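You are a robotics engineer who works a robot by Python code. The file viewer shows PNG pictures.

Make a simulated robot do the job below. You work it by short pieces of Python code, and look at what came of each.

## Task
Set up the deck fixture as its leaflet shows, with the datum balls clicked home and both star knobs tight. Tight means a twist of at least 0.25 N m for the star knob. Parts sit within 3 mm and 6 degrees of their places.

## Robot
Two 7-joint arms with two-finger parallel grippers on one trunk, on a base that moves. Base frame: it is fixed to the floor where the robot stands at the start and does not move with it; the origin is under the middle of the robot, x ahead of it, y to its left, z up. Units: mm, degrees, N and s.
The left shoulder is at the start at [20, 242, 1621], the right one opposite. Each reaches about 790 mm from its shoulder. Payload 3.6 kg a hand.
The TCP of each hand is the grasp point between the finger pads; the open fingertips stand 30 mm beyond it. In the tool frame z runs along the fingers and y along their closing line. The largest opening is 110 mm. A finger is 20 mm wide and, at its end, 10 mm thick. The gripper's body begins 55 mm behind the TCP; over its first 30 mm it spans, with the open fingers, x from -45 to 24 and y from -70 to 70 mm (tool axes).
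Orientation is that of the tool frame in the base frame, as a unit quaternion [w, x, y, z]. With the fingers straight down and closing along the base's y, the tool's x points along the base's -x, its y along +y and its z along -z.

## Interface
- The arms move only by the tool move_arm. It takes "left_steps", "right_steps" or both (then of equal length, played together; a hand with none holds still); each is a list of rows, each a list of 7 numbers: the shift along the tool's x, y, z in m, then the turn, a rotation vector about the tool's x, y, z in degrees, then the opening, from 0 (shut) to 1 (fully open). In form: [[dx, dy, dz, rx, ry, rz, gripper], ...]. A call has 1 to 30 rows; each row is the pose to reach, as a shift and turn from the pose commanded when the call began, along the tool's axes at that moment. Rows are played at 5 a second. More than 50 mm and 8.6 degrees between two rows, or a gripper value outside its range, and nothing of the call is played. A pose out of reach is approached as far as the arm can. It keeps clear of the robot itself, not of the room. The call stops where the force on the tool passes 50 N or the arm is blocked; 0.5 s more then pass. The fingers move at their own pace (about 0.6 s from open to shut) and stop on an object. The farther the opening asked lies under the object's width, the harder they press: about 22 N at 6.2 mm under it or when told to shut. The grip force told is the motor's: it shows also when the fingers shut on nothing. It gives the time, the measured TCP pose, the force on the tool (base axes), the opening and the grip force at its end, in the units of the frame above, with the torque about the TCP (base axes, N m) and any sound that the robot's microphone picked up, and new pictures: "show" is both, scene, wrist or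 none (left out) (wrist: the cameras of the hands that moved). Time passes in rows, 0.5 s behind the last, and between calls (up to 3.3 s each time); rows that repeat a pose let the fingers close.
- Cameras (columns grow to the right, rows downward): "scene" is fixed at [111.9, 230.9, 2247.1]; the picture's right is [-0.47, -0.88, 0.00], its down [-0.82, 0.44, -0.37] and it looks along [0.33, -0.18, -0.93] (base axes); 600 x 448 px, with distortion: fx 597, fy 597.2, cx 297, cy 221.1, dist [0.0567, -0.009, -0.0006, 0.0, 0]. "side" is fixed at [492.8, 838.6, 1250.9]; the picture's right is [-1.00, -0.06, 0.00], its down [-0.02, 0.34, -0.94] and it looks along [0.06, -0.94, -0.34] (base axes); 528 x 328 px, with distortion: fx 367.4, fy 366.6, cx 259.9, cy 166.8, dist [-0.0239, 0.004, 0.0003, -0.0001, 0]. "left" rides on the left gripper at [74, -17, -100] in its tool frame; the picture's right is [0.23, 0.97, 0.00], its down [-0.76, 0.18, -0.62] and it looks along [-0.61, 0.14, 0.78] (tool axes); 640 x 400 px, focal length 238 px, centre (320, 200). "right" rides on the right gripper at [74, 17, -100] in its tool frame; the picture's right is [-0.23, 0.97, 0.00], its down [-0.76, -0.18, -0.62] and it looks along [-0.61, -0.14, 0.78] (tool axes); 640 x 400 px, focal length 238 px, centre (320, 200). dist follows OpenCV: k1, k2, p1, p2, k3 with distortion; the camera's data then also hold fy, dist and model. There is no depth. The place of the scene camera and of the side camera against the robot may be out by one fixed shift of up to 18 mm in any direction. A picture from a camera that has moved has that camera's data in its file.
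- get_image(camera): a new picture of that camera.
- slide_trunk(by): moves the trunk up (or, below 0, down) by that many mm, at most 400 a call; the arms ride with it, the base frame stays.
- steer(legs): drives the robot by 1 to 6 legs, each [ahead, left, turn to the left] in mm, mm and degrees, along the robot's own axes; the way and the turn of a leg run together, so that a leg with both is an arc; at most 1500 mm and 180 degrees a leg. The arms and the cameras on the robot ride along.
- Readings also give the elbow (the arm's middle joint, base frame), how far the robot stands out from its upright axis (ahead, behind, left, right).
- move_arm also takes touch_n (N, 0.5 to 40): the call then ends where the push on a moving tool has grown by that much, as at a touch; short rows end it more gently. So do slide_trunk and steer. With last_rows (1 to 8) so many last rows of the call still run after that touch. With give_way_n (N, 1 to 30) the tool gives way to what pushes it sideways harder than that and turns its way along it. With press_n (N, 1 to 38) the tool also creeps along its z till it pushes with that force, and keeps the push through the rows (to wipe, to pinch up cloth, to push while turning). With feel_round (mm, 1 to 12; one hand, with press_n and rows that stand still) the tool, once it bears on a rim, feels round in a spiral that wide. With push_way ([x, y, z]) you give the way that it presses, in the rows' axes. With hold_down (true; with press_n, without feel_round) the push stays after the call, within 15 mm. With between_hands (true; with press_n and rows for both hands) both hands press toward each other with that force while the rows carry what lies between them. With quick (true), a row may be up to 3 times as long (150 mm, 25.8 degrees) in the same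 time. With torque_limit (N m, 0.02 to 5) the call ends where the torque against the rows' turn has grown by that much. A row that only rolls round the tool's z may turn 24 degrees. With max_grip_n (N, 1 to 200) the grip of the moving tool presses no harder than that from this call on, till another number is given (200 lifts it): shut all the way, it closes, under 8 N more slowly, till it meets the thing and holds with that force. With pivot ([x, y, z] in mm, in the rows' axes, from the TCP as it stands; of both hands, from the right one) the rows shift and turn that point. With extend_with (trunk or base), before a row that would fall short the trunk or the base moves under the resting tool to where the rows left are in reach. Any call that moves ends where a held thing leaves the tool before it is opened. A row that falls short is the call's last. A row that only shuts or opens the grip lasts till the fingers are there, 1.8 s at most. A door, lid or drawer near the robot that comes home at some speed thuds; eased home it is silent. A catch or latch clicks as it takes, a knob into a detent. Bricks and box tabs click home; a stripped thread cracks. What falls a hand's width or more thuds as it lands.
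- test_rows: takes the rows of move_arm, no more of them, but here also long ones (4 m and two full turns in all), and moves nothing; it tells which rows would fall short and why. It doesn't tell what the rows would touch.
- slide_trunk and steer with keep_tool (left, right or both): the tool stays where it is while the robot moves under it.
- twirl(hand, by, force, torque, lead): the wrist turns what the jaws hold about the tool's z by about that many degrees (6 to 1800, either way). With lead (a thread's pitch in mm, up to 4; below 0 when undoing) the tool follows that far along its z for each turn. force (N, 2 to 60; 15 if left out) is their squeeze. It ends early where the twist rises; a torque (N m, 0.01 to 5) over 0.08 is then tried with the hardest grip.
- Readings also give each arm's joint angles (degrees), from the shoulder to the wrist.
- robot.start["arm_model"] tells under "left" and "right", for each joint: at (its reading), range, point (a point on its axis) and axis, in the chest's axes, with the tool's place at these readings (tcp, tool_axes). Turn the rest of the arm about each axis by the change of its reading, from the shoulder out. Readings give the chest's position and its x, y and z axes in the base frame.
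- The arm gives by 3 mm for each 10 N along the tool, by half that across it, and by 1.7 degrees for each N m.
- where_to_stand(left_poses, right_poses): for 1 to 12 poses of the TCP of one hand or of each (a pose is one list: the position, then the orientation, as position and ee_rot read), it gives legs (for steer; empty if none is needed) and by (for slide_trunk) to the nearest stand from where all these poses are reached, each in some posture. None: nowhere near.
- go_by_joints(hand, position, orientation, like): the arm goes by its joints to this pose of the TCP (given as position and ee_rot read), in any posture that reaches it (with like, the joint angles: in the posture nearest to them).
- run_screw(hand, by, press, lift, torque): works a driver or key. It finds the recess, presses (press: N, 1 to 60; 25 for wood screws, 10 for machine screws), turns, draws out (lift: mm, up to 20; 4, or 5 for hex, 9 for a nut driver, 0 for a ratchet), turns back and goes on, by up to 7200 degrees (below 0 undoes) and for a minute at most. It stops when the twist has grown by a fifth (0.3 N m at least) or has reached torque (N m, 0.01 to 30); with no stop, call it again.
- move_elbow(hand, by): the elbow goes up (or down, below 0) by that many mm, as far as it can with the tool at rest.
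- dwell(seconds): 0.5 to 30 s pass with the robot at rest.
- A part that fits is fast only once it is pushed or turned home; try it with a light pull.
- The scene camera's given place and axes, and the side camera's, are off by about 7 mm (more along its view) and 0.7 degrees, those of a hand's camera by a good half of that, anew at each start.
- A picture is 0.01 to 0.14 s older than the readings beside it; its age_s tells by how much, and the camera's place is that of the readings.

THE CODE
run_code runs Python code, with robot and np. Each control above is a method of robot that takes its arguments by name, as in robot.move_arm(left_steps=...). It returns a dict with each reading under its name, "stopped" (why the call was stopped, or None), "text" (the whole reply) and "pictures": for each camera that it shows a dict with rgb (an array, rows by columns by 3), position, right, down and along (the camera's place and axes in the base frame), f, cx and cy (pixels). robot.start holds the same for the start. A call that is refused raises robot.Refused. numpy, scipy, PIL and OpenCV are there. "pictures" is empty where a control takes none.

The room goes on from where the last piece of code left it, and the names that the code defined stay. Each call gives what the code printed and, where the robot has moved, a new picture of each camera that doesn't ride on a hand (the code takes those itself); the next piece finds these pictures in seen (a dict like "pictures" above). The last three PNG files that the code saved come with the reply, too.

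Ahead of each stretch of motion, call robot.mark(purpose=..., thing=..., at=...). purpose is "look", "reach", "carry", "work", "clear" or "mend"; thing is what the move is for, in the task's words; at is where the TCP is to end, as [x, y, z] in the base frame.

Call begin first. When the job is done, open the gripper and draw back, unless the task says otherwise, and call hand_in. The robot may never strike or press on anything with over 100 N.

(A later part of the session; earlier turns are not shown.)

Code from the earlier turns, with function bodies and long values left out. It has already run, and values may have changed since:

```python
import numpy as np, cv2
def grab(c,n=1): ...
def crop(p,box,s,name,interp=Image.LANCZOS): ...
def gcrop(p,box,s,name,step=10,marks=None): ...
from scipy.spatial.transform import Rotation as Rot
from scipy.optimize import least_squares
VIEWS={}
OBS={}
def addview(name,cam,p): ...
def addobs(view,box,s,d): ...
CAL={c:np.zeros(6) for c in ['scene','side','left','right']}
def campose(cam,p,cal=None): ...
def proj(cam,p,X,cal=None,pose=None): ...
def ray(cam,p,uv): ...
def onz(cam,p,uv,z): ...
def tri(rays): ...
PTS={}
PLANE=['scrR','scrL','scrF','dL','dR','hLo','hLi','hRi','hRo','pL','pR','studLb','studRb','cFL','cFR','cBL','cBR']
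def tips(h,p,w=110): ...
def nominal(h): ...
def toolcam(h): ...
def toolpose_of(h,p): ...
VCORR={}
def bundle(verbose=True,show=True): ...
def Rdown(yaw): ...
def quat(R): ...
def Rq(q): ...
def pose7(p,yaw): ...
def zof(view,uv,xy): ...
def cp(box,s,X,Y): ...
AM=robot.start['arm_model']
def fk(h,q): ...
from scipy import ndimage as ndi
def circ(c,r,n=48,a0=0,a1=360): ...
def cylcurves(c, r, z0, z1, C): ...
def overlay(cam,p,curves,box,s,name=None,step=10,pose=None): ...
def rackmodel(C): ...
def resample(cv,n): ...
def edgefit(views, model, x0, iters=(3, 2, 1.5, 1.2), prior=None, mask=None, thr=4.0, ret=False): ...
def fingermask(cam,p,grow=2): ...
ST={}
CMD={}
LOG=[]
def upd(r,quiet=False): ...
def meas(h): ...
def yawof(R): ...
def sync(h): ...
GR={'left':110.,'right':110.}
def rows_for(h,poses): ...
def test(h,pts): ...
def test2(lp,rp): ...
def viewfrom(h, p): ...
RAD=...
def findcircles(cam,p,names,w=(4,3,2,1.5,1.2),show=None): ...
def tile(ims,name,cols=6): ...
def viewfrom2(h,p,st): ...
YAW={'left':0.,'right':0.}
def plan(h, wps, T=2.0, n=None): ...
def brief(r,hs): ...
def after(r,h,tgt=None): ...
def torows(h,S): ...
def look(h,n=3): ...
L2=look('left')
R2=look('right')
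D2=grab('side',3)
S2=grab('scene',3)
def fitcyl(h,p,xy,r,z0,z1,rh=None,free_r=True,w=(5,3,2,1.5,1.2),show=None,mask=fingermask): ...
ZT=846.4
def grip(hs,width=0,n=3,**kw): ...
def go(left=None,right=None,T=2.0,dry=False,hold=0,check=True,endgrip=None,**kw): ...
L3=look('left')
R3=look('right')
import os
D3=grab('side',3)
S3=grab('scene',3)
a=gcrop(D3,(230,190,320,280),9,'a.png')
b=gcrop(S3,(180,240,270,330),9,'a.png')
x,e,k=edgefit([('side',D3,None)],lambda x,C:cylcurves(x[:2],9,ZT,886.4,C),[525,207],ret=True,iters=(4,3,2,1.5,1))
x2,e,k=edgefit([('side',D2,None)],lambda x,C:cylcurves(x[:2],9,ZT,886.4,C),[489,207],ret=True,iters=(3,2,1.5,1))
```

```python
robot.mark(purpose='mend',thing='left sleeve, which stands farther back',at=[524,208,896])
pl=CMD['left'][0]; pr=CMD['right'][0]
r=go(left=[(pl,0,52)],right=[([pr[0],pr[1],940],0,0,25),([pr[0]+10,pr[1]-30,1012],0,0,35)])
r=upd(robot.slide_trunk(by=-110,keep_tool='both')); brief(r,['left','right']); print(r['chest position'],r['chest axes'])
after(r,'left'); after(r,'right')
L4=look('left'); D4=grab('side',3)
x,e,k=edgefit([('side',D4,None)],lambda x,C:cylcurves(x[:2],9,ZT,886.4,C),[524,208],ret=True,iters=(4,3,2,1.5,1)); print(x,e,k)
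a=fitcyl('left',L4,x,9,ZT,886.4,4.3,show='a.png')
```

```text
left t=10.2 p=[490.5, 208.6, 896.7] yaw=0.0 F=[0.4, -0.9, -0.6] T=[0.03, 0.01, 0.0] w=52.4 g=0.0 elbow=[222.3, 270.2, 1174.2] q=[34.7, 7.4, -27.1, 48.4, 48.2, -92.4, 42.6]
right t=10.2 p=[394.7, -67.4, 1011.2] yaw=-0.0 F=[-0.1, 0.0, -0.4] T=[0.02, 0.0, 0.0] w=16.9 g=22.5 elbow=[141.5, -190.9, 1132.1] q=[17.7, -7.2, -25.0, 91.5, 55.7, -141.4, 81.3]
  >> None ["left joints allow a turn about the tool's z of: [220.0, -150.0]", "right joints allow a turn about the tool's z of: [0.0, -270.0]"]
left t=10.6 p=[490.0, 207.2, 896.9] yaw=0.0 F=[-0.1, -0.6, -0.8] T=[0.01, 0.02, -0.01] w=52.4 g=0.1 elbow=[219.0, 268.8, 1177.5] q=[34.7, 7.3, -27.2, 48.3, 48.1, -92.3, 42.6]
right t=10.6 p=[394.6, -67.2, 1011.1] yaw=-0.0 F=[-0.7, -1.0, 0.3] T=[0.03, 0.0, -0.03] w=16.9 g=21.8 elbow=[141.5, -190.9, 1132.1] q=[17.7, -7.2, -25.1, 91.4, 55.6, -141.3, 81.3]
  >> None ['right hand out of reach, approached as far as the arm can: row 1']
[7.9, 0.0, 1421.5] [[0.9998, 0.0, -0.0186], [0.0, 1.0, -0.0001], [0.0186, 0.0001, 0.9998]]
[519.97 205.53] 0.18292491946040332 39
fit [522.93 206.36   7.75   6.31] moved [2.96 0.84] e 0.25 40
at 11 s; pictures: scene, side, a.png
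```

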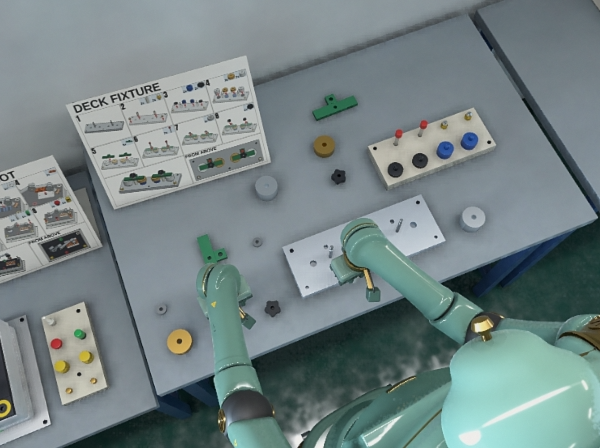

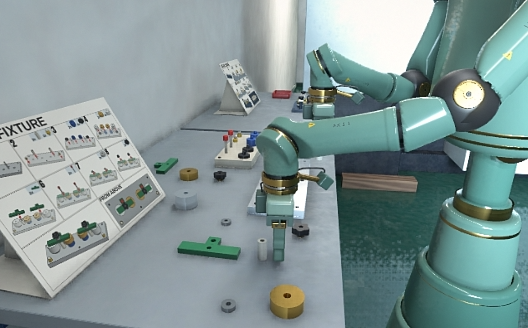

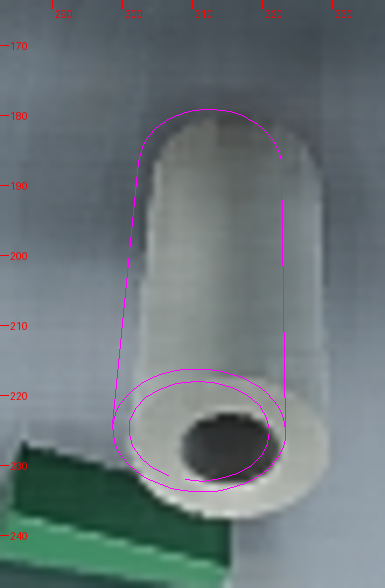

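```python
c=onz('left',L4,(315.7,227.3),886.4); print(c)
a=fitcyl('left',L4,c,9,ZT,886.4,4.3,show='a.png',w=(2,1.5,1.2))
test('left',[([a[0],a[1],897],0)])
def chest(): return np.array(ST['chest position']),np.array(ST['chest axes']).T
def ik(h,p,R,q0,ch=None,elbow_z=None):
    c,A=chest() if ch is None else ch
    pl=A.T@(np.array(p)-c); Rl=A.T@R; rg=np.array(AM[h]['range'])
    def f(q):
        t,Rt,pts,_=fk(h,q); r=[*(t-pl),*(Rot.from_matrix(Rl.T@Rt).as_rotvec()*300)]
        if elbow_z is not None: r.append(((A@pts[3]+c)[2]-elbow_z)*0.05)
        return np.concatenate([r,(q-np.array(q0))*0.002])
    s=least_squares(f,np.clip(q0,rg[:,0]+.1,rg[:,1]-.1),bounds=(rg[:,0],rg[:,1])); t,Rt,pts,_=fk(h,s.x)
    return s.x,np.linalg.norm(t-pl),A@pts[3]+c
q0=ST['right_joint angles']
for dz in(0,-110):
  for ez in(1130,1180,1230,1280):
    c,A=chest(); print(dz,ez+dz,*ik('right',[395,-67,1011],Rdown(0),q0,(c+[0,0,dz],A),ez+dz))
```

```text
[524.02 209.63 886.4 ]
fit [524.46 209.47   9.08   4.44] moved [ 0.44 -0.17] e 0.08 89
left every row is in reach
0 1130 [  17.61   -7.7   -24.3    90.92   54.29 -140.42   79.69] 0.0042367282613587996 [ 140.62 -187.92 1134.17]
0 1180 [  36.63   14.55  -57.51   90.92   79.78 -122.49   98.44] 5.5328874551022105e-05 [ 219.54 -296.26 1179.94]
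0 1230 [  50.57   20.15  -77.11   90.91   86.13 -106.38  100.85] 6.78020077953431e-05 [ 261.95 -322.45 1229.93]
0 1280 [ 63.5   21.03 -94.61  90.91  90.62 -91.54 101.28] 9.487101668985548e-05 [ 293.85 -326.48 1279.92]
-110 1020 [  40.58   11.41  -47.72  102.48  114.88 -164.    132.65] 0.14634978756861328 [ 239.99 -282.24 1084.76]
-110 1070 [  40.63   11.43  -47.77  102.47  114.94 -164.    132.7 ] 0.033904412161935876 [ 240.16 -282.32 1084.94]
-110 1120 [  49.39   17.71  -59.29  102.47  107.77 -141.84  122.25] 0.00012350171991919921 [ 265.14 -312.68 1119.98]
-110 1170 [  61.27   22.53  -74.13  102.46  106.13 -122.43  116.33] 6.506581816643346e-05 [ 290.9  -335.3  1169.95]
at 11 s; pictures: scene, side, a.png
```

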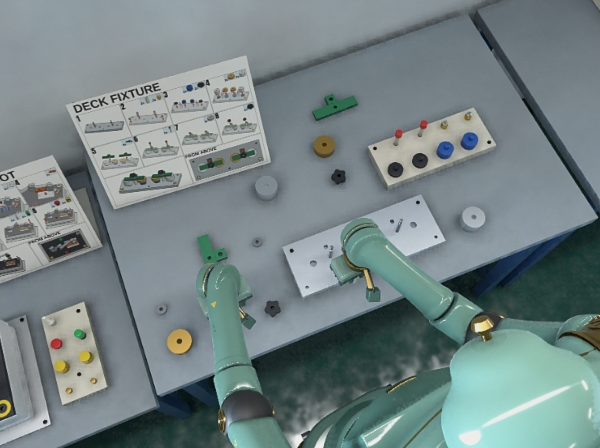

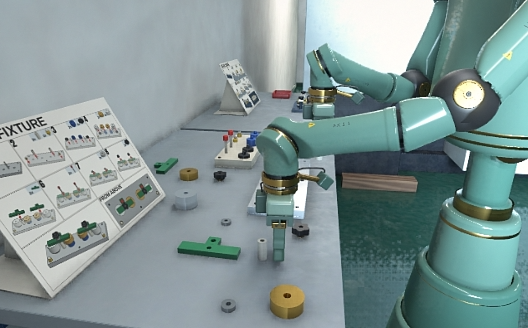

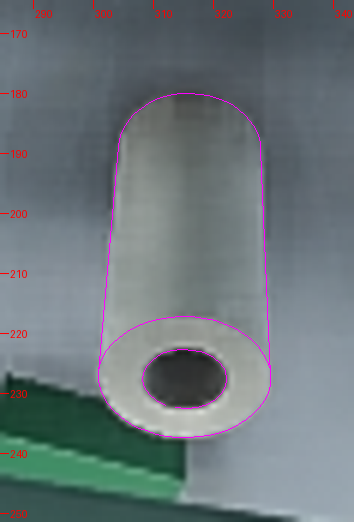

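```python
robot.mark(purpose='reach',thing='left sleeve',at=[524.5,209.5,897])
r=go(left=[([524.4,209.5,897],0,40,14)],endgrip=0)
L5=look('left'); a=fitcyl('left',L5,[524.4,209.5],9,ZT,886.4,4.3,show='a.png',w=(2,1.5,1.2)); print(meas('left')[0])
```

```text
left t=12.8 p=[524.2, 208.9, 896.6] yaw=0.0 F=[0.4, -0.1, 0.9] T=[0.0, -0.01, -0.01] w=15.8 g=22.1 elbow=[269.7, 241.2, 1221.6] q=[47.0, 2.9, -29.5, 24.9, 47.7, -80.8, 32.9]
  >> None ['left_mean force: [-0.25, -0.06, -0.03]', 'right_mean force: [-0.03, 0.0, 0.0]', "left joints allow a turn about the tool's z of: [210.0, -140.0]"]
fit [523.54 209.14   8.97   4.49] moved [-0.86 -0.36] e 0.15 63
[524.2 208.9 896.6]
at 13 s; pictures: scene, side, a.png
```

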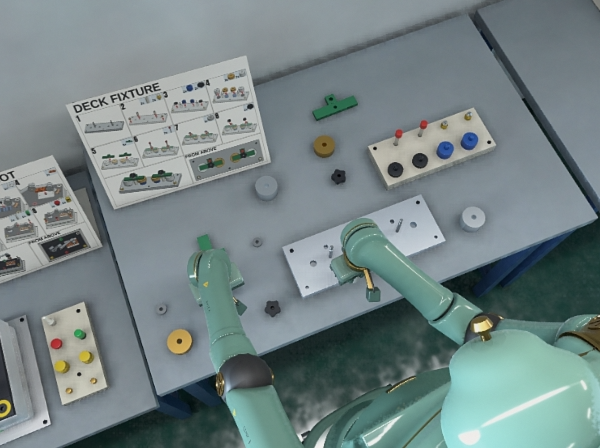

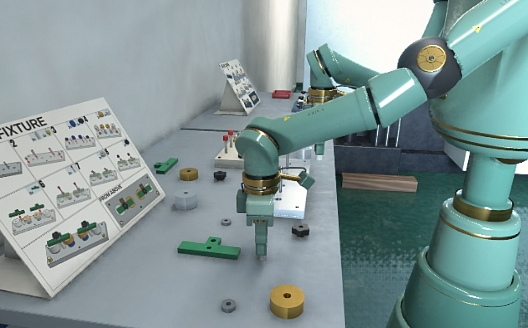

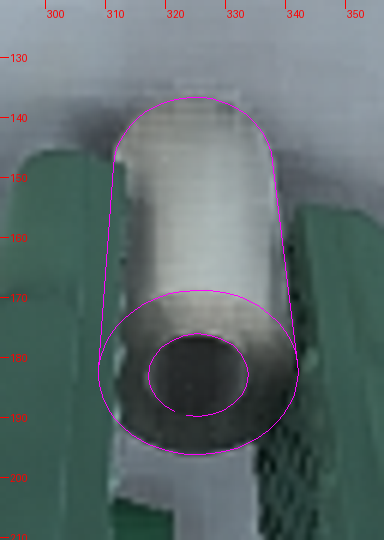

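```python
robot.mark(purpose='carry',thing='the two sleeves to the studs',at=[490,-65,1005])
pl=CMD['left'][0]
r=go(left=[([pl[0]-4,pl[1],935],0,0,25),([470,170,1000],0,0),([400,90,1012],0,0)],right=[([345,-190,1012],0,0)])
r=upd(robot.steer(legs=[[155,-123,5]])); brief(r,['left','right']); print(r['robot x, y, heading'],r['chest position'],r['stands out'])
after(r,'left'); after(r,'right')
L6=look('left');R6=look('right')
crop(L6,(0,0,640,300),2.5,'a.png');crop(R6,(0,0,640,300),2.5,'b.png');
```

```text
left t=15.2 p=[398.8, 91.3, 1011.7] yaw=-0.0 F=[0.5, -0.5, -0.1] T=[0.0, -0.02, 0.03] w=15.7 g=22.0 elbow=[145.4, 208.2, 1129.6] q=[18.2, -4.3, -23.5, 92.7, 59.1, -142.6, 80.7]
right t=15.2 p=[343.8, -188.1, 1012.5] yaw=-0.1 F=[-1.1, 1.0, 0.0] T=[-0.01, 0.01, 0.0] w=16.9 g=22.3 elbow=[77.4, -241.8, 1110.3] q=[4.9, 1.2, -10.5, 111.1, 67.1, -153.5, 76.2]
  >> None ["left joints allow a turn about the tool's z of: [270.0, -10.0]", "right joints allow a turn about the tool's z of: [20.0, -260.0]"]
left t=17.5 p=[549.1, 11.7, 1011.5] yaw=4.9 F=[0.2, 0.1, 1.0] T=[0.01, 0.01, 0.0] w=15.7 g=22.2 elbow=[283.1, 102.0, 1132.0] q=[18.3, -4.4, -23.4, 92.7, 59.2, -142.7, 80.7]
right t=17.5 p=[518.0, -272.7, 1013.0] yaw=4.8 F=[0.4, -0.2, -0.1] T=[0.02, -0.02, 0.01] w=16.9 g=21.9 elbow=[255.1, -346.9, 1106.7] q=[4.9, 1.1, -10.5, 111.1, 67.1, -153.5, 76.3]
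[160.1, -116.7, 5.0] [167.3, -113.7, 1417.8] [449.0, 296.0, 300.0, 297.0]
at 17 s; pictures: scene, side, a.png, b.png
```

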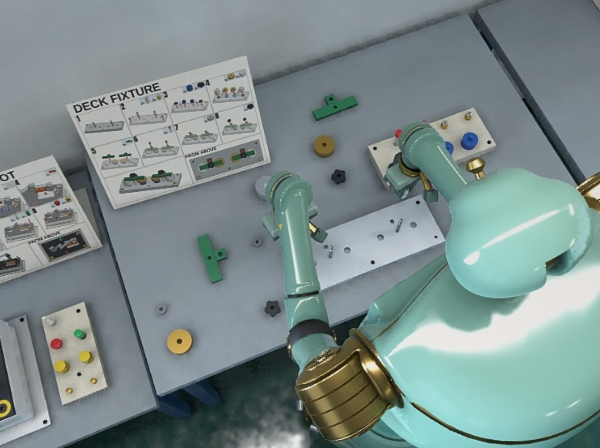

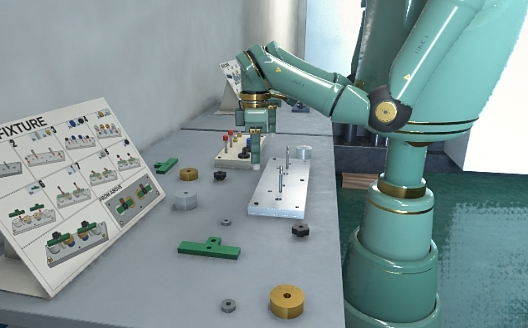

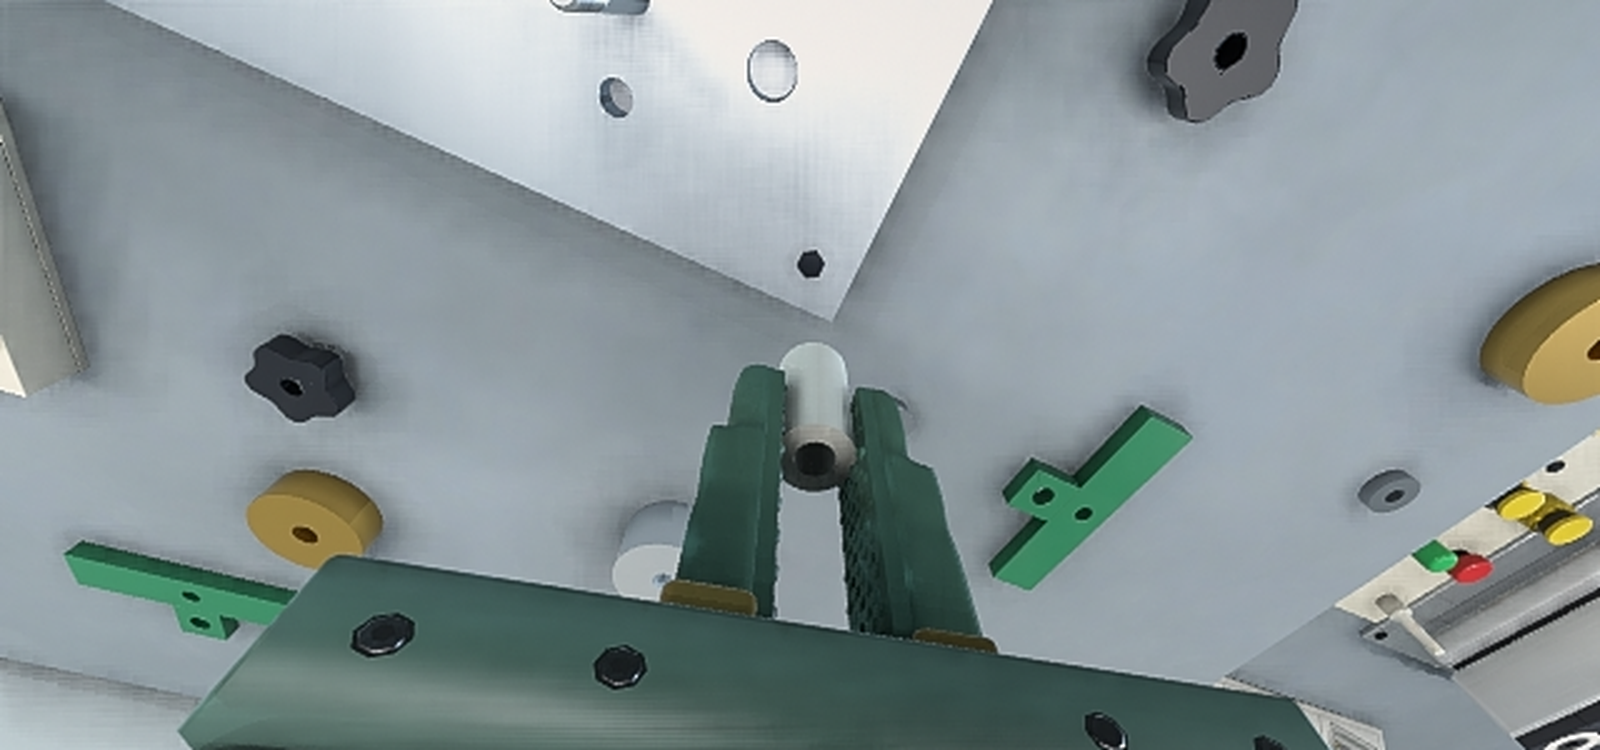

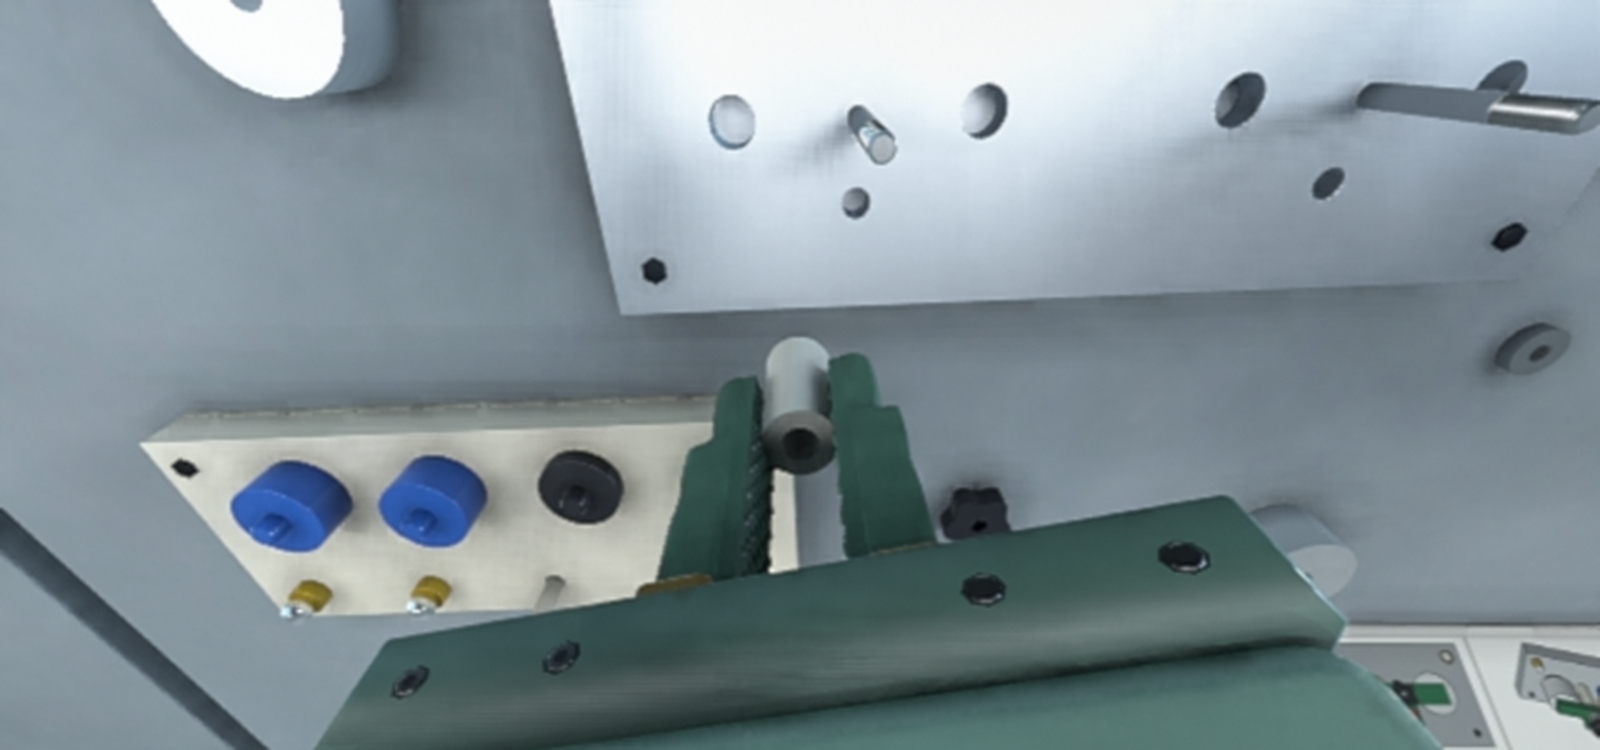

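```python
RAD.update(dL=4.2,dR=4.2,knobL=4.2,knobR=4.2)
oL=findcircles('left',L6,['hLo','pL','scrL','knobL','knobR','goldR','strapL','tabL','washerB','strapR','tabR'],show='a.png',w=(6,4,3,2,1.5,1.2))
oR=findcircles('right',R6,['hRo','hRi','hLi','pR','pL','scrR','scrL','washerA','rsR'],show='b.png',w=(6,4,3,2,1.5,1.2))
gcrop(R6,(325,30,375,95),14,'c.png',5);
```

```text
hLo d [-0.13  1.23] r 8.37 e 0.08 34
pL d [-0.5   1.25] r 5.56 e 0.07 35
scrL d [-0.46  1.33] r 5.02 e 0.14 32
knobL d [0.19 0.92] r 4.63 e 0.17 31
knobR d [-1.23  1.69] r 4.04 e 0.13 32
goldR d [-1.52  1.48] r 6.0 e 0.07 34
strapL d [-0.31  0.71] r 4.37 e 0.05 33
tabL d [-0.2   1.09] r 5.47 e 0.06 30
washerB d [0.08 0.51] r 4.18 e 0.03 34
strapR d [-3.02  2.61] r 4.33 e 0.09 35
tabR d [-3.38  2.86] r 5.33 e 0.06 35
hRo d [0.49 0.18] r 8.4 e 0.06 32
hRi d [0.66 0.1 ] r 8.23 e 0.05 31
hLi d [0.63 0.68] r 8.17 e 0.09 32
pR d [0.47 0.03] r 5.41 e 0.04 33
pL d [0.45 0.67] r 5.34 e 0.07 32
scrR d [0.22 0.3 ] r 4.91 e 0.11 29
scrL d [1.08 2.29] r 5.47 e 0.16 25
washerA d [1.3  1.86] r 3.94 e 0.06 32
rsR d [ 0.44 -1.39] r 5.59 e 0.12 21
at 17 s; pictures: a.png, b.png, c.png
```

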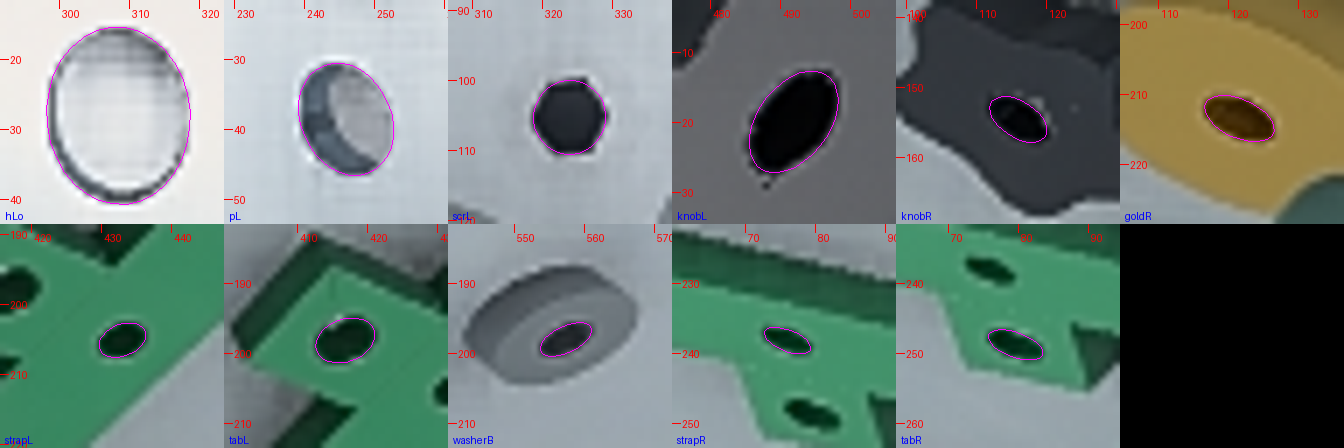

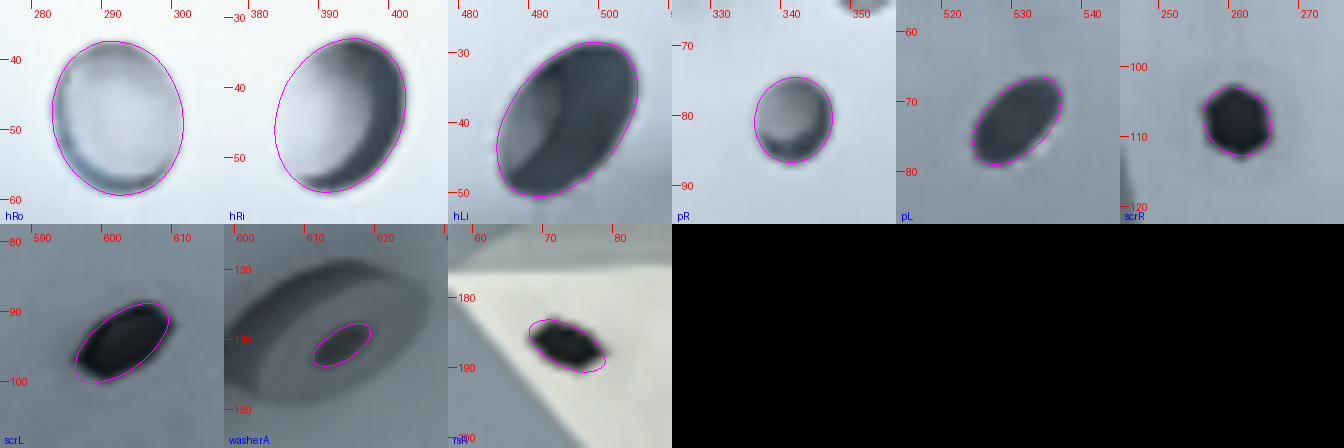

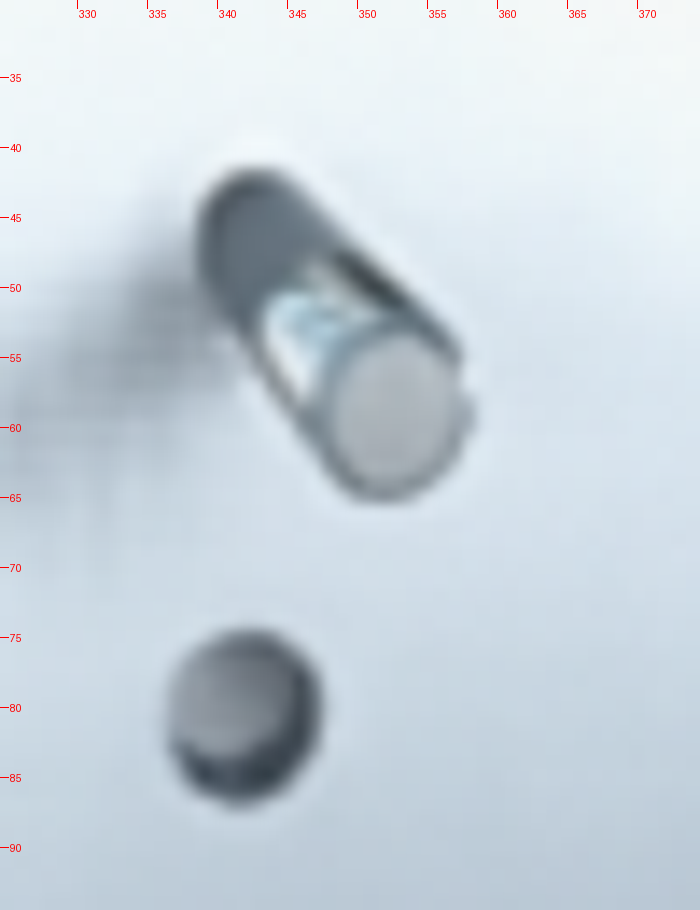

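```python
addview('L6','left',L6); addview('R6','right',R6)
OBS['L6']=oL; OBS['R6']={k:v for k,v in oR.items() if k not in('rsR','scrL')}
OBS['R6']['studRt']=np.array(cp((325,30),14,393,410))
OBS['D2']={}
bundle(show=False)
U=PTS['hLo']-PTS['hRo']; U[2]=0; U/=np.linalg.norm(U); V=np.array([U[1],-U[0],0]); PYAW=np.degrees(np.arctan2(-U[0],U[1])); print('plate yaw',PYAW)
O=(PTS['hLo']+PTS['hRo']+PTS['hLi']+PTS['hRi'])/4; print(O)
for n in PLANE+['studLt','studRt']:
    if n in PTS: print(n,np.array([(PTS[n]-O)@U,(PTS[n]-O)@V,(PTS[n]-O)[2]]))
def withcorr(v):
    cam,p=VIEWS[v]; return (cam,p,campose(cam,p,CAL[cam]+VCORR.get(v,0)))
for n in('studRt','studLt'):
    x,e,k=edgefit([withcorr(v) for v in('R6','R1','L0','R0','D0')],lambda x,C:cylcurves(x[:2],x[2],O[2],x[3],C),[*PTS[n][:2],3.6,941],ret=True,iters=(1.5,1.2,1),mask=fingermask); print(n,x,e,k,(x[:2]-O[:2])@U[:2],(x[:2]-O[:2])@V[:2])
```

```text
S0 rms 0.12 [] 
D0 rms 0.13 [] 
L0 rms 0.12 [] [-0.12  0.17  0.29 -0.04  0.01  0.01]
R0 rms 0.14 [] [-0.12 -0.14  0.09  0.04  0.01  0.04]
L1 rms 0.07 [] [-0.   -0.48  0.26  0.06 -0.02 -0.07]
R1 rms 0.09 [] [ 0.17  0.29 -0.56 -0.01  0.08  0.09]
L2 rms 0.04 [] [ 0.57 -0.07  0.36 -0.    0.04  0.03]
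R2 rms 0.06 [] [ 0.    0.25 -0.2  -0.04 -0.02 -0.05]
S2 rms 0.1 [] 
L6 rms 0.06 [] [-0.58  0.13 -0.43 -0.01 -0.03 -0.08]
R6 rms 0.09 [] [ 0.05 -0.27  0.17  0.04 -0.03 -0.05]
tips left [ 0.05 -0.09 -0.08 -0.36 -0.02  0.05  0.06  0.49]
tips right [-0.08  0.03  0.23  0.01 -0.06  0.03 -0.1  -0.05]
{'scene': array([ 3.6 , -9.66, -8.13,  0.02, -0.12,  0.03]), 'side': array([  0.47, -17.82,   5.21,  -0.45,   0.17,  -0.18]), 'left': array([-2.6 , -1.35,  4.54, -0.24, -0.22, -0.03]), 'right': array([-0.98,  4.55, -5.08,  0.19,  0.33,  0.31])} tipgeo [-0.37  0.08  0.15] cost 53.36052229826451
plate yaw -6.240022454565592
[ 479.39 -154.23  868.55]
scrR [-172.57   50.51    0.15]
scrL [172.26  50.47   0.18]
scrF [ -0.24 -51.59   0.14]
dL [172.08 -50.01  -0.02]
dR [-172.09  -49.95    0.01]
hLo [135.15   0.03  -0.04]
hLi [45.   -0.01  0.06]
hRi [-45.04  -0.05  -0.02]
hRo [-135.11    0.03   -0.01]
pL [90.22 28.04 -0.01]
pR [-90.04  28.05   0.  ]
studLb [89.58  0.54  0.12]
studRb [-90.59   0.1    0.13]
cFL [190.38 -67.72   0.02]
cBL [190.67  67.64   0.08]
cBR [-189.44   68.02    0.02]
studLt [90.43 -0.38 72.84]
studRt [-90.1    0.02  73.76]
studRt [ 469.88 -243.74    3.81  941.7 ] 0.1295361365169551 269 -90.01224807529962 0.2776104771812835
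studLt [489.49 -64.75   3.64 941.16] 0.12051452961856149 272 90.05416015517993 0.31324612726878126
at 17 s; pictures: none, as the robot has not moved
```

```python
ZP=868.5; ZT=846.5; ZR=876.4
PUV=dict(hLo=(135,0),hLi=(45,0),hRi=(-45,0),hRo=(-135,0),pL=(90,28),pR=(-90,28),dL=(172,-50),dR=(-172,-50),scrL=(172.4,50.5),scrR=(-172.4,50.5),scrF=(0,-51.5),studL=(90,0),studR=(-90,0))
def PP(n,z=None):
    p=O+U*PUV[n][0]+V*PUV[n][1]; p[2]=ZP if z is None else z; return p
def bbox(h,p,cv,m=12,pose=None):
    uv=proj(h,p,np.concatenate(cv),pose=pose); a=np.maximum(uv.min(0).astype(int)-m,0); b=np.minimum(uv.max(0).astype(int)+m,[640,400]); return (int(a[0]),int(a[1]),int(b[0]),int(b[1]))
def hullmask(h,p,cvs,grow=2):
    m=np.zeros(p['rgb'].shape[:2],np.uint8)
    for cv in cvs:
        uv=proj(h,p,np.concatenate(cv)); cv2.fillConvexPoly(m,cv2.convexHull(uv.round().astype(np.int32)),1)
    return ndi.binary_dilation(m>0,iterations=grow)
def tcam(h,p):
    q=toolcam(h); q['rgb']=p['rgb']; return q
def inhand(h,p,parts,x0=(0,0),tilt=True,w=(4,3,2,1.5,1.2),mask=True,tp=0.03):
    # parts: list of (r,z_bottom,z_top,kind) in the tool frame; returns x,y at the lowest z, tilt and the curves
    q=tcam(h,p); zb=max(a[1] for a in parts)
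    def m(x,C):
        cv=[]
        for r,z0,z1,kind in parts:
            c=cylcurves(x[:2],r+x[3],z0,z1,C)
            cv+= c if kind=='all' else c[:1] if kind=='top' else c[1:] if kind=='low' else c[2:]
        return [c+np.stack([x[2]*(zb-c[:,2]),0*c[:,0],0*c[:,0]],1) for c in cv]
    x,e,k=edgefit([(h,q,None)],m,[x0[0],x0[1],0,0],prior=[10,3,tp if tilt else 1e-4,0.1],mask=(lambda c,pp:fingermask(c,pp,1)) if mask else None,ret=True,iters=w)
    print(h,'in hand: x,y %.2f %.2f tilt %.2f deg dr %.2f e %.2f n %d'%(x[0],x[1],np.degrees(x[2]),x[3],e,k))
    cv=m(x,campose(h,q)[0]); return x,[p['tcp']+c@p['Rt'].T for c in cv]
def locate(h,p,names,extra=None,hide=(),w=(4,3,2,1.5,1.2),dz=False):
    def m(x,C):
        d=np.array([x[0],x[1],x[2]]); cv=[]
        for n in names:
            if n.startswith('stud'): cv+=[c+d for c in cylcurves(PP(n),3.75,ZP,941.5,C)[2:]]
            else: cv.append(circ(PP(n)+d,RAD[n],32))
        if extra: cv+=[c+d for c in extra(C)]
        return cv
    M=fingermask(h,p)|(hullmask(h,p,hide) if len(hide) else False)
    x,e,k=edgefit([(h,p,None)],m,[0,0,0],prior=[5,5,1.0 if dz else 0.01],mask=lambda c,pp:M,ret=True,iters=w)
    print(h,'plate seen off by',x,'e %.2f n %d'%(e,k)); return x,m(x,campose(h,p)[0])
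def show(h,p,cv,name,box=None,size=1300):
    box=box or bbox(h,p,cv); return overlay(h,p,cv,box,max(2,min(10,int(size/max(box[2]-box[0],(box[3]-box[1])*1.4)))),name)
SLV={'left':[(9,50.1,10.1,'all'),(4.35,10.1,10.1,'top')],'right':[(9,50.3,10.3,'all'),(4.35,10.3,10.3,'top')]}
xl,cl=inhand('left',L6,SLV['left']); xr,cr=inhand('right',R6,SLV['right'])
tile([show('left',L6,cl,None),show('right',R6,cr,None)],'c.png')
def tcp_for(target,off,yaw): return np.array(target[:2])-(Rdown(yaw)@np.array([off[0],off[1],0]))[:2]
robot.mark(purpose='carry',thing='sleeves onto the studs',at=[489,-65,920])
r=go(left=[([*tcp_for(PP('studL'),xl,0),1000],0,0,30)],right=[([*tcp_for(PP('studR'),xr,0),1000],0,0,30)])
L7=look('left');R7=look('right')
xl,cl=inhand('left',L7,SLV['left'],xl); xr,cr=inhand('right',R7,SLV['right'],xr)
dl,pl_=locate('left',L7,['hLo','hLi','pL','scrL','studL','hRi','dL'],hide=[cl],dz=True); dr,pr_=locate('right',R7,['hRo','hRi','pR','scrR','studR','hLi','dR'],hide=[cr],dz=True)
show('left',L7,cl+pl_,'a.png',(220,10,440,210));show('right',R7,cr+pr_,'b.png',(200,10,420,210));
```

```text
left in hand: x,y 0.60 0.27 tilt 0.09 deg dr 0.02 e 0.09 n 93
right in hand: x,y 0.02 -0.38 tilt -0.60 deg dr 0.01 e 0.09 n 90
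left t=19.0 p=[488.8, -66.4, 1000.8] yaw=0.1 F=[0.4, 0.0, -0.4] T=[0.0, 0.01, -0.03] w=15.7 g=21.9 elbow=[261.3, 94.8, 1123.5] q=[13.9, -4.3, -38.9, 96.8, 59.7, -141.2, 90.3]
right t=19.0 p=[470.0, -244.4, 999.5] yaw=-0.1 F=[0.1, -0.4, 0.7] T=[-0.02, 0.03, -0.04] w=16.9 g=21.7 elbow=[211.2, -345.2, 1103.6] q=[-2.9, 0.0, -16.6, 116.6, 59.2, -148.2, 81.5]
  >> None ["left joints allow a turn about the tool's z of: [280.0, 0.0]", "right joints allow a turn about the tool's z of: [10.0, -280.0]"]
left in hand: x,y 0.57 0.24 tilt 0.12 deg dr 0.02 e 0.12 n 85
right in hand: x,y -0.05 -0.43 tilt -0.47 deg dr -0.01 e 0.11 n 78
left plate seen off by [-1.6   0.33  0.71] e 0.14 n 179
right plate seen off by [-0.69 -0.24  0.12] e 0.13 n 160
at 19 s; pictures: scene, side, c.png, a.png, b.png
```

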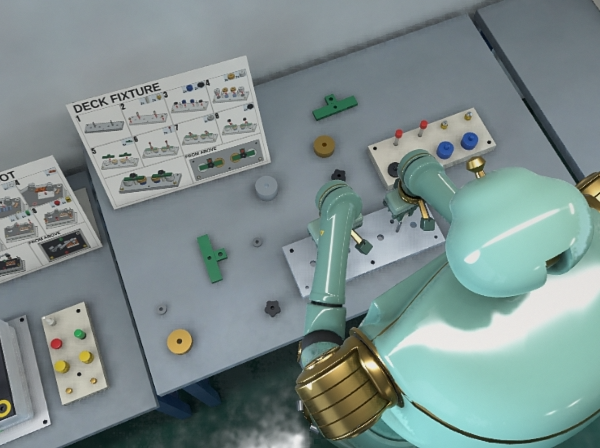

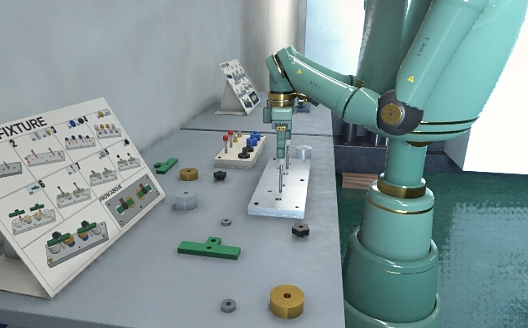

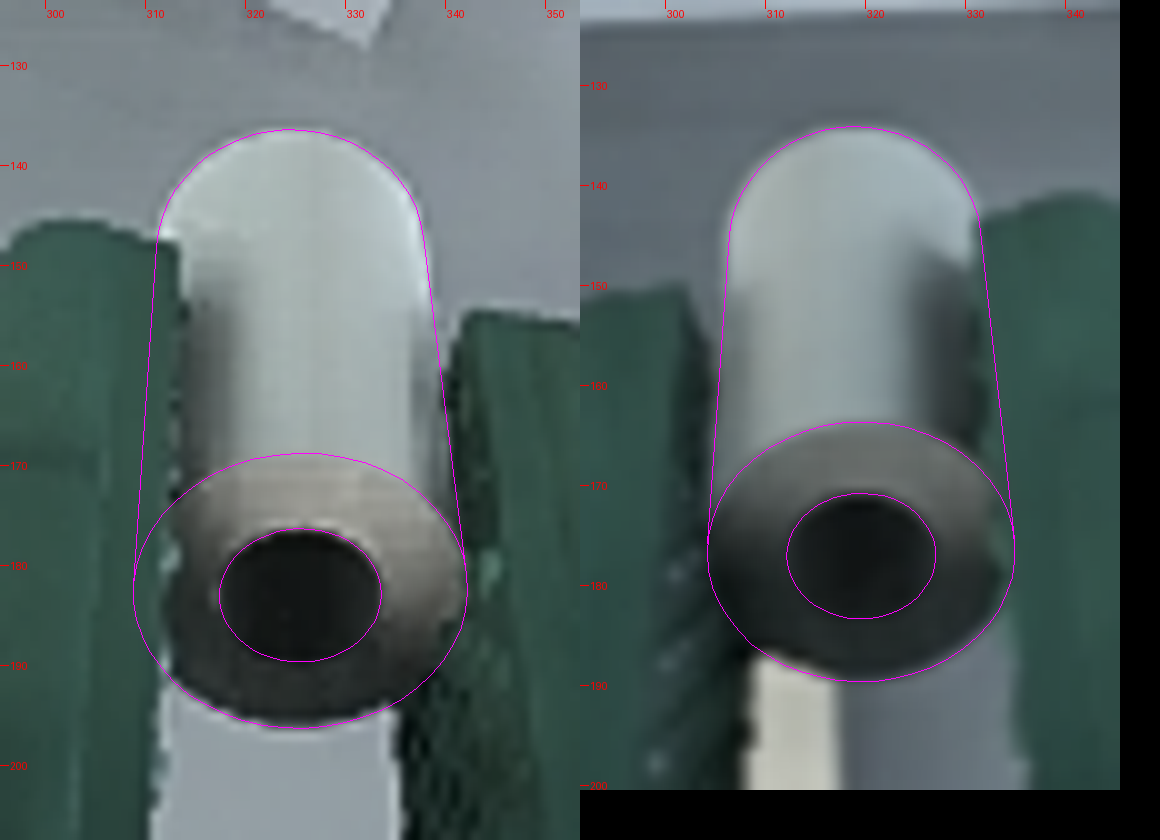

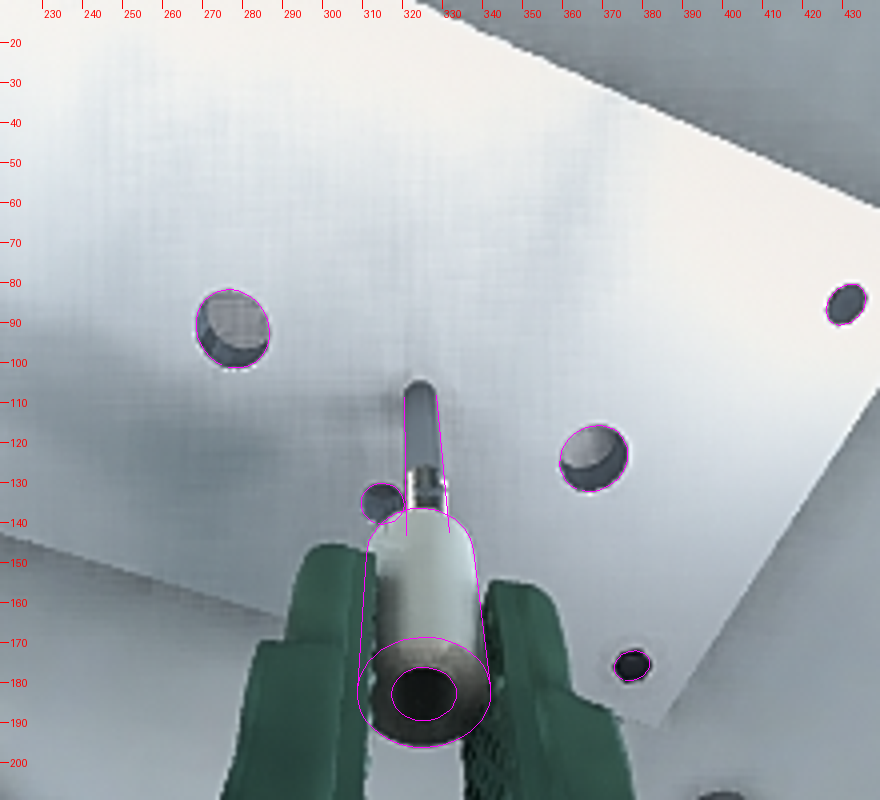

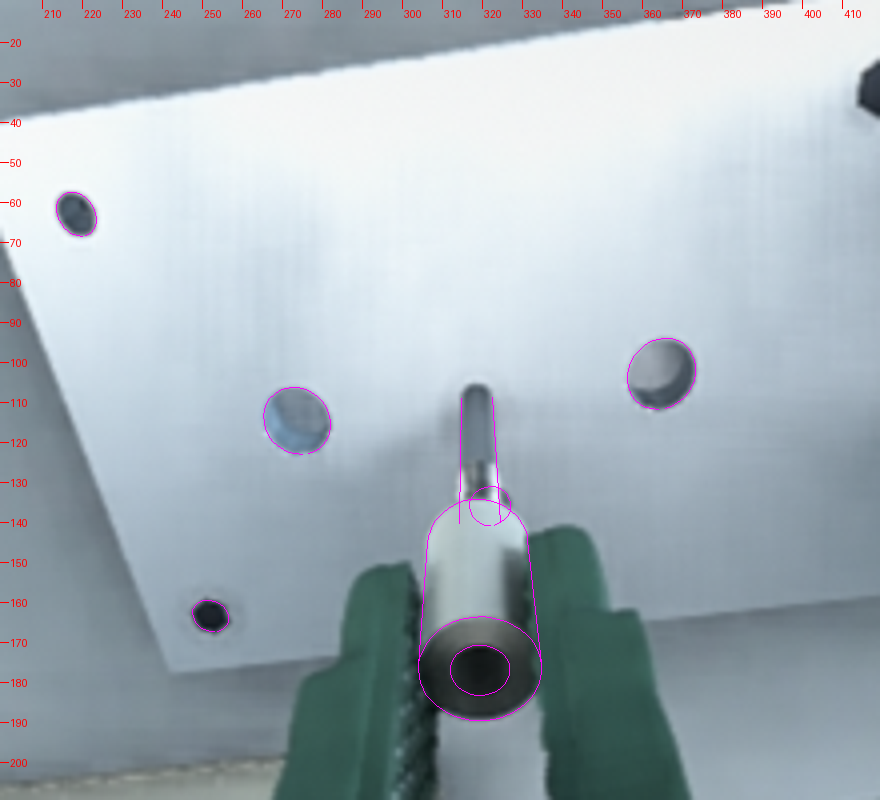

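```python
def descend(h,xy,zs,touch=5,yaw=None,grip=None,**kw):
    # relative to the present reading: to xy in the first row(s), then through the heights zs
    p,R=meas(h); CMD[h]=(p,CMD[h][1]); y=YAW[h] if yaw is None else yaw; g=GR[h] if grip is None else grip
    S=np.array([[xy[0],xy[1],z,y,g] for z in zs])
    r=upd(robot.move_arm(**{h+'_steps':torows(h,S)},touch_n=touch,**kw)); GR[h]=g; after(r,h,S[-1]); brief(r,[h]); return r
def zsteps(z0,*segs):
    zs=[]; z=z0
    for zt,st in segs:
        n=max(1,int(np.ceil(abs(z-zt)/st))); zs+=list(np.linspace(z,zt,n+1)[1:]); z=zt
    return zs
xy=tcp_for(PP('studL')+dl,xl,0); print(xy,xy-meas('left')[0][:2])
r=descend('left',xy,zsteps(1000.8,(994,3.5),(987,2.4),(922,14),(917,1.7)))
```

```text
[488.15 -64.68] [-0.65  1.72]
left t=21.6 p=[490.5, -65.4, 970.4] yaw=0.0 F=[0.8, 0.6, -0.8] T=[0.02, -0.06, -0.01] w=15.7 g=22.1 elbow=[262.2, 111.1, 1123.3] q=[14.8, -1.4, -41.8, 92.1, 55.4, -129.6, 84.9]
  >> stopped in row 7 (left hand): the force on the tool changed by as much as was asked; the commanded pose now lies on the row's line, as far along as the tool got ["left joints allow a turn about the tool's z of: [270.0, -20.0]", "stopped in row 7 (left hand): the force on the tool changed by as much as was asked; the commanded pose now lies on the row's line, as far along as the tool got"]
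at 22 s; pictures: scene, side
```

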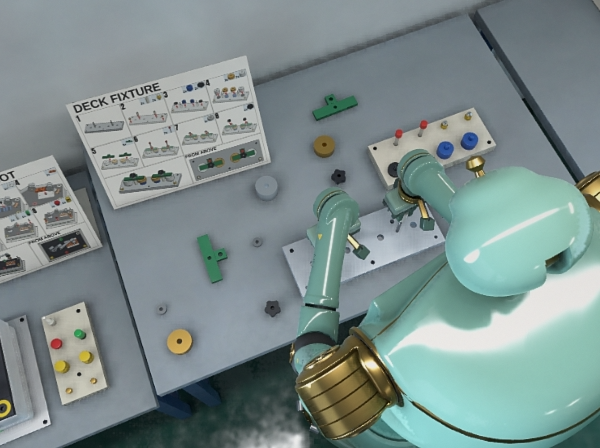

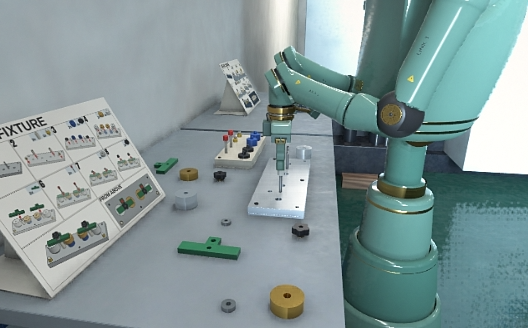

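```python
L8=look('left')
xl,cl=inhand('left',L8,SLV['left'],xl)
dl,pl_=locate('left',L8,['hLo','hLi','pL','scrL','studL','hRi','dL'],hide=[cl],dz=True)
xy=tcp_for(PP('studL')+dl,xl,0); print(xy,xy-meas('left')[0][:2]); print(LOG[-1]['left_ee_rot'],toolpose_of('left',grab('left'))[0])
show('left',L8,cl+pl_,'a.png',(240,60,420,210));
gcrop(grab('side',3),(255,130,305,200),12,'b.png');
```

```text
left in hand: x,y 0.62 0.28 tilt 0.07 deg dr -0.00 e 0.12 n 94
left plate seen off by [ 0.48 -0.16  2.15] e 0.13 n 151
[490.27 -65.21] [-0.23  0.19]
[-0.002, 0.0, 1.0, -0.003] [490.35 -63.7  969.9 ]
at 22 s; pictures: a.png, b.png
```

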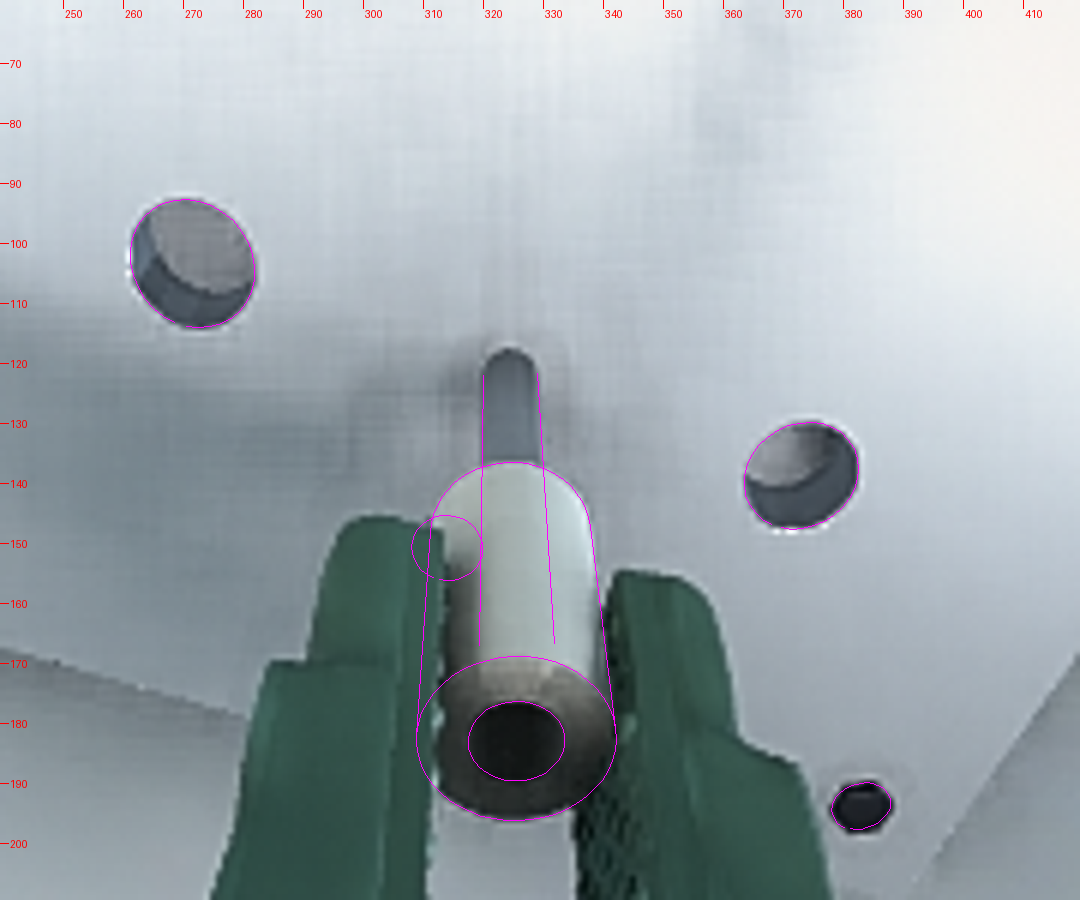

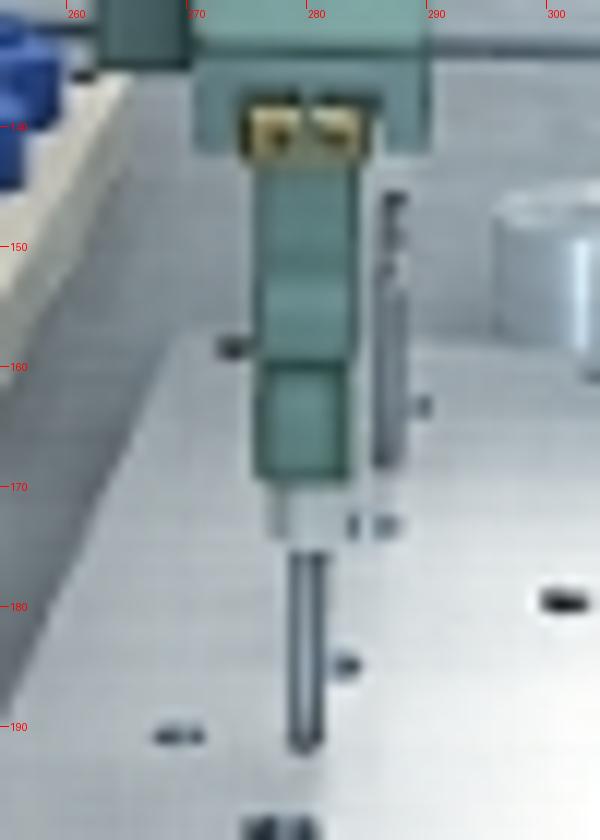

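```python
def descend(h,xy,segs,d=(0,0,0),touch=6,yaw=None,grip=None,**kw):
    # d: how far the plate was seen off, so the true pose is the reading less d
    p=meas(h)[0]-np.array(d); CMD[h]=(p,CMD[h][1]); y=YAW[h] if yaw is None else yaw; g=GR[h] if grip is None else grip
    S=np.array([[xy[0],xy[1],z,y,g] for z in zsteps(p[2],*segs)])
    r=upd(robot.move_arm(**{h+'_steps':torows(h,S)},touch_n=touch,**kw)); GR[h]=g; after(r,h,S[-1]); brief(r,[h]); return r
def brief(r,hs):
    for h in hs:
        print(f"{h} t={r['time']} p={r[h+'_position']} yaw={yawof(Rq(r[h+'_ee_rot'])):.1f} F={r[h+'_wrist_force']} T={r[h+'_wrist_torque']} w={r[h+'_width']} g={r[h+'_gripper_force']} elbow={r[h+'_elbow']} q={r[h+'_joint angles']}")
    known=('time','left_','right_','trunk travel','robot x','stands out','chest ')
    ex=[l for l in r['text'].split('\n') if not l.startswith(known) or 'mean' in l]
    if ex or r['stopped']: print('  >>',ex if ex else r['stopped'])
r=descend('left',tcp_for(PP('studL'),xl,0),[(922,14),(916.5,1.6)],dl,touch=7)
L9=look('left'); dl,pl_=locate('left',L9,['hLo','hLi','scrL','hRi','dL'],dz=True); print('true',meas('left')[0]-dl)
if abs((meas('left')[0]-dl)[2]-918.6)<2.5:
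    r=descend('right',tcp_for(PP('studR'),xr,0),[(994,3.5),(988,2.4),(922,14),(916.5,1.6)],dr,touch=8)
    R9=look('right'); dr,pr_=locate('right',R9,['hRo','hRi','scrR','hLi','dR'],dz=True); print('true',meas('right')[0]-dr)
    crop(R9,(160,40,480,260),4,'b.png')
crop(L9,(160,40,480,260),4,'a.png');
```

```text
left t=24.4 p=[489.7, -64.7, 919.3] yaw=0.0 F=[1.6, -1.4, 3.3] T=[-0.05, -0.04, 0.01] w=15.7 g=22.5 elbow=[264.9, 120.3, 1125.6] q=[16.0, 0.7, -46.3, 83.2, 48.4, -113.6, 78.2]
  >> ["left joints allow a turn about the tool's z of: [270.0, -30.0]"]
left plate seen off by [-0.07  0.04  0.73] e 0.14 n 144
true [489.77 -64.74 918.57]
right t=27.1 p=[469.4, -243.9, 968.7] yaw=-0.0 F=[-0.6, -0.8, -0.5] T=[-0.01, -0.05, -0.03] w=16.9 g=21.9 elbow=[212.5, -369.6, 1107.8] q=[-2.9, 5.3, -20.7, 111.7, 53.6, -134.5, 77.2]
  >> ["right joints allow a turn about the tool's z of: [30.0, -280.0]", "stopped in row 8 (right hand): the force on the tool changed by as much as was asked; the commanded pose now lies on the row's line, as far along as the tool got"]
right plate seen off by [-0.22 -0.77  1.34] e 0.20 n 128
true [ 469.62 -243.13  967.36]
at 27 s; pictures: scene, side, b.png, a.png
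```

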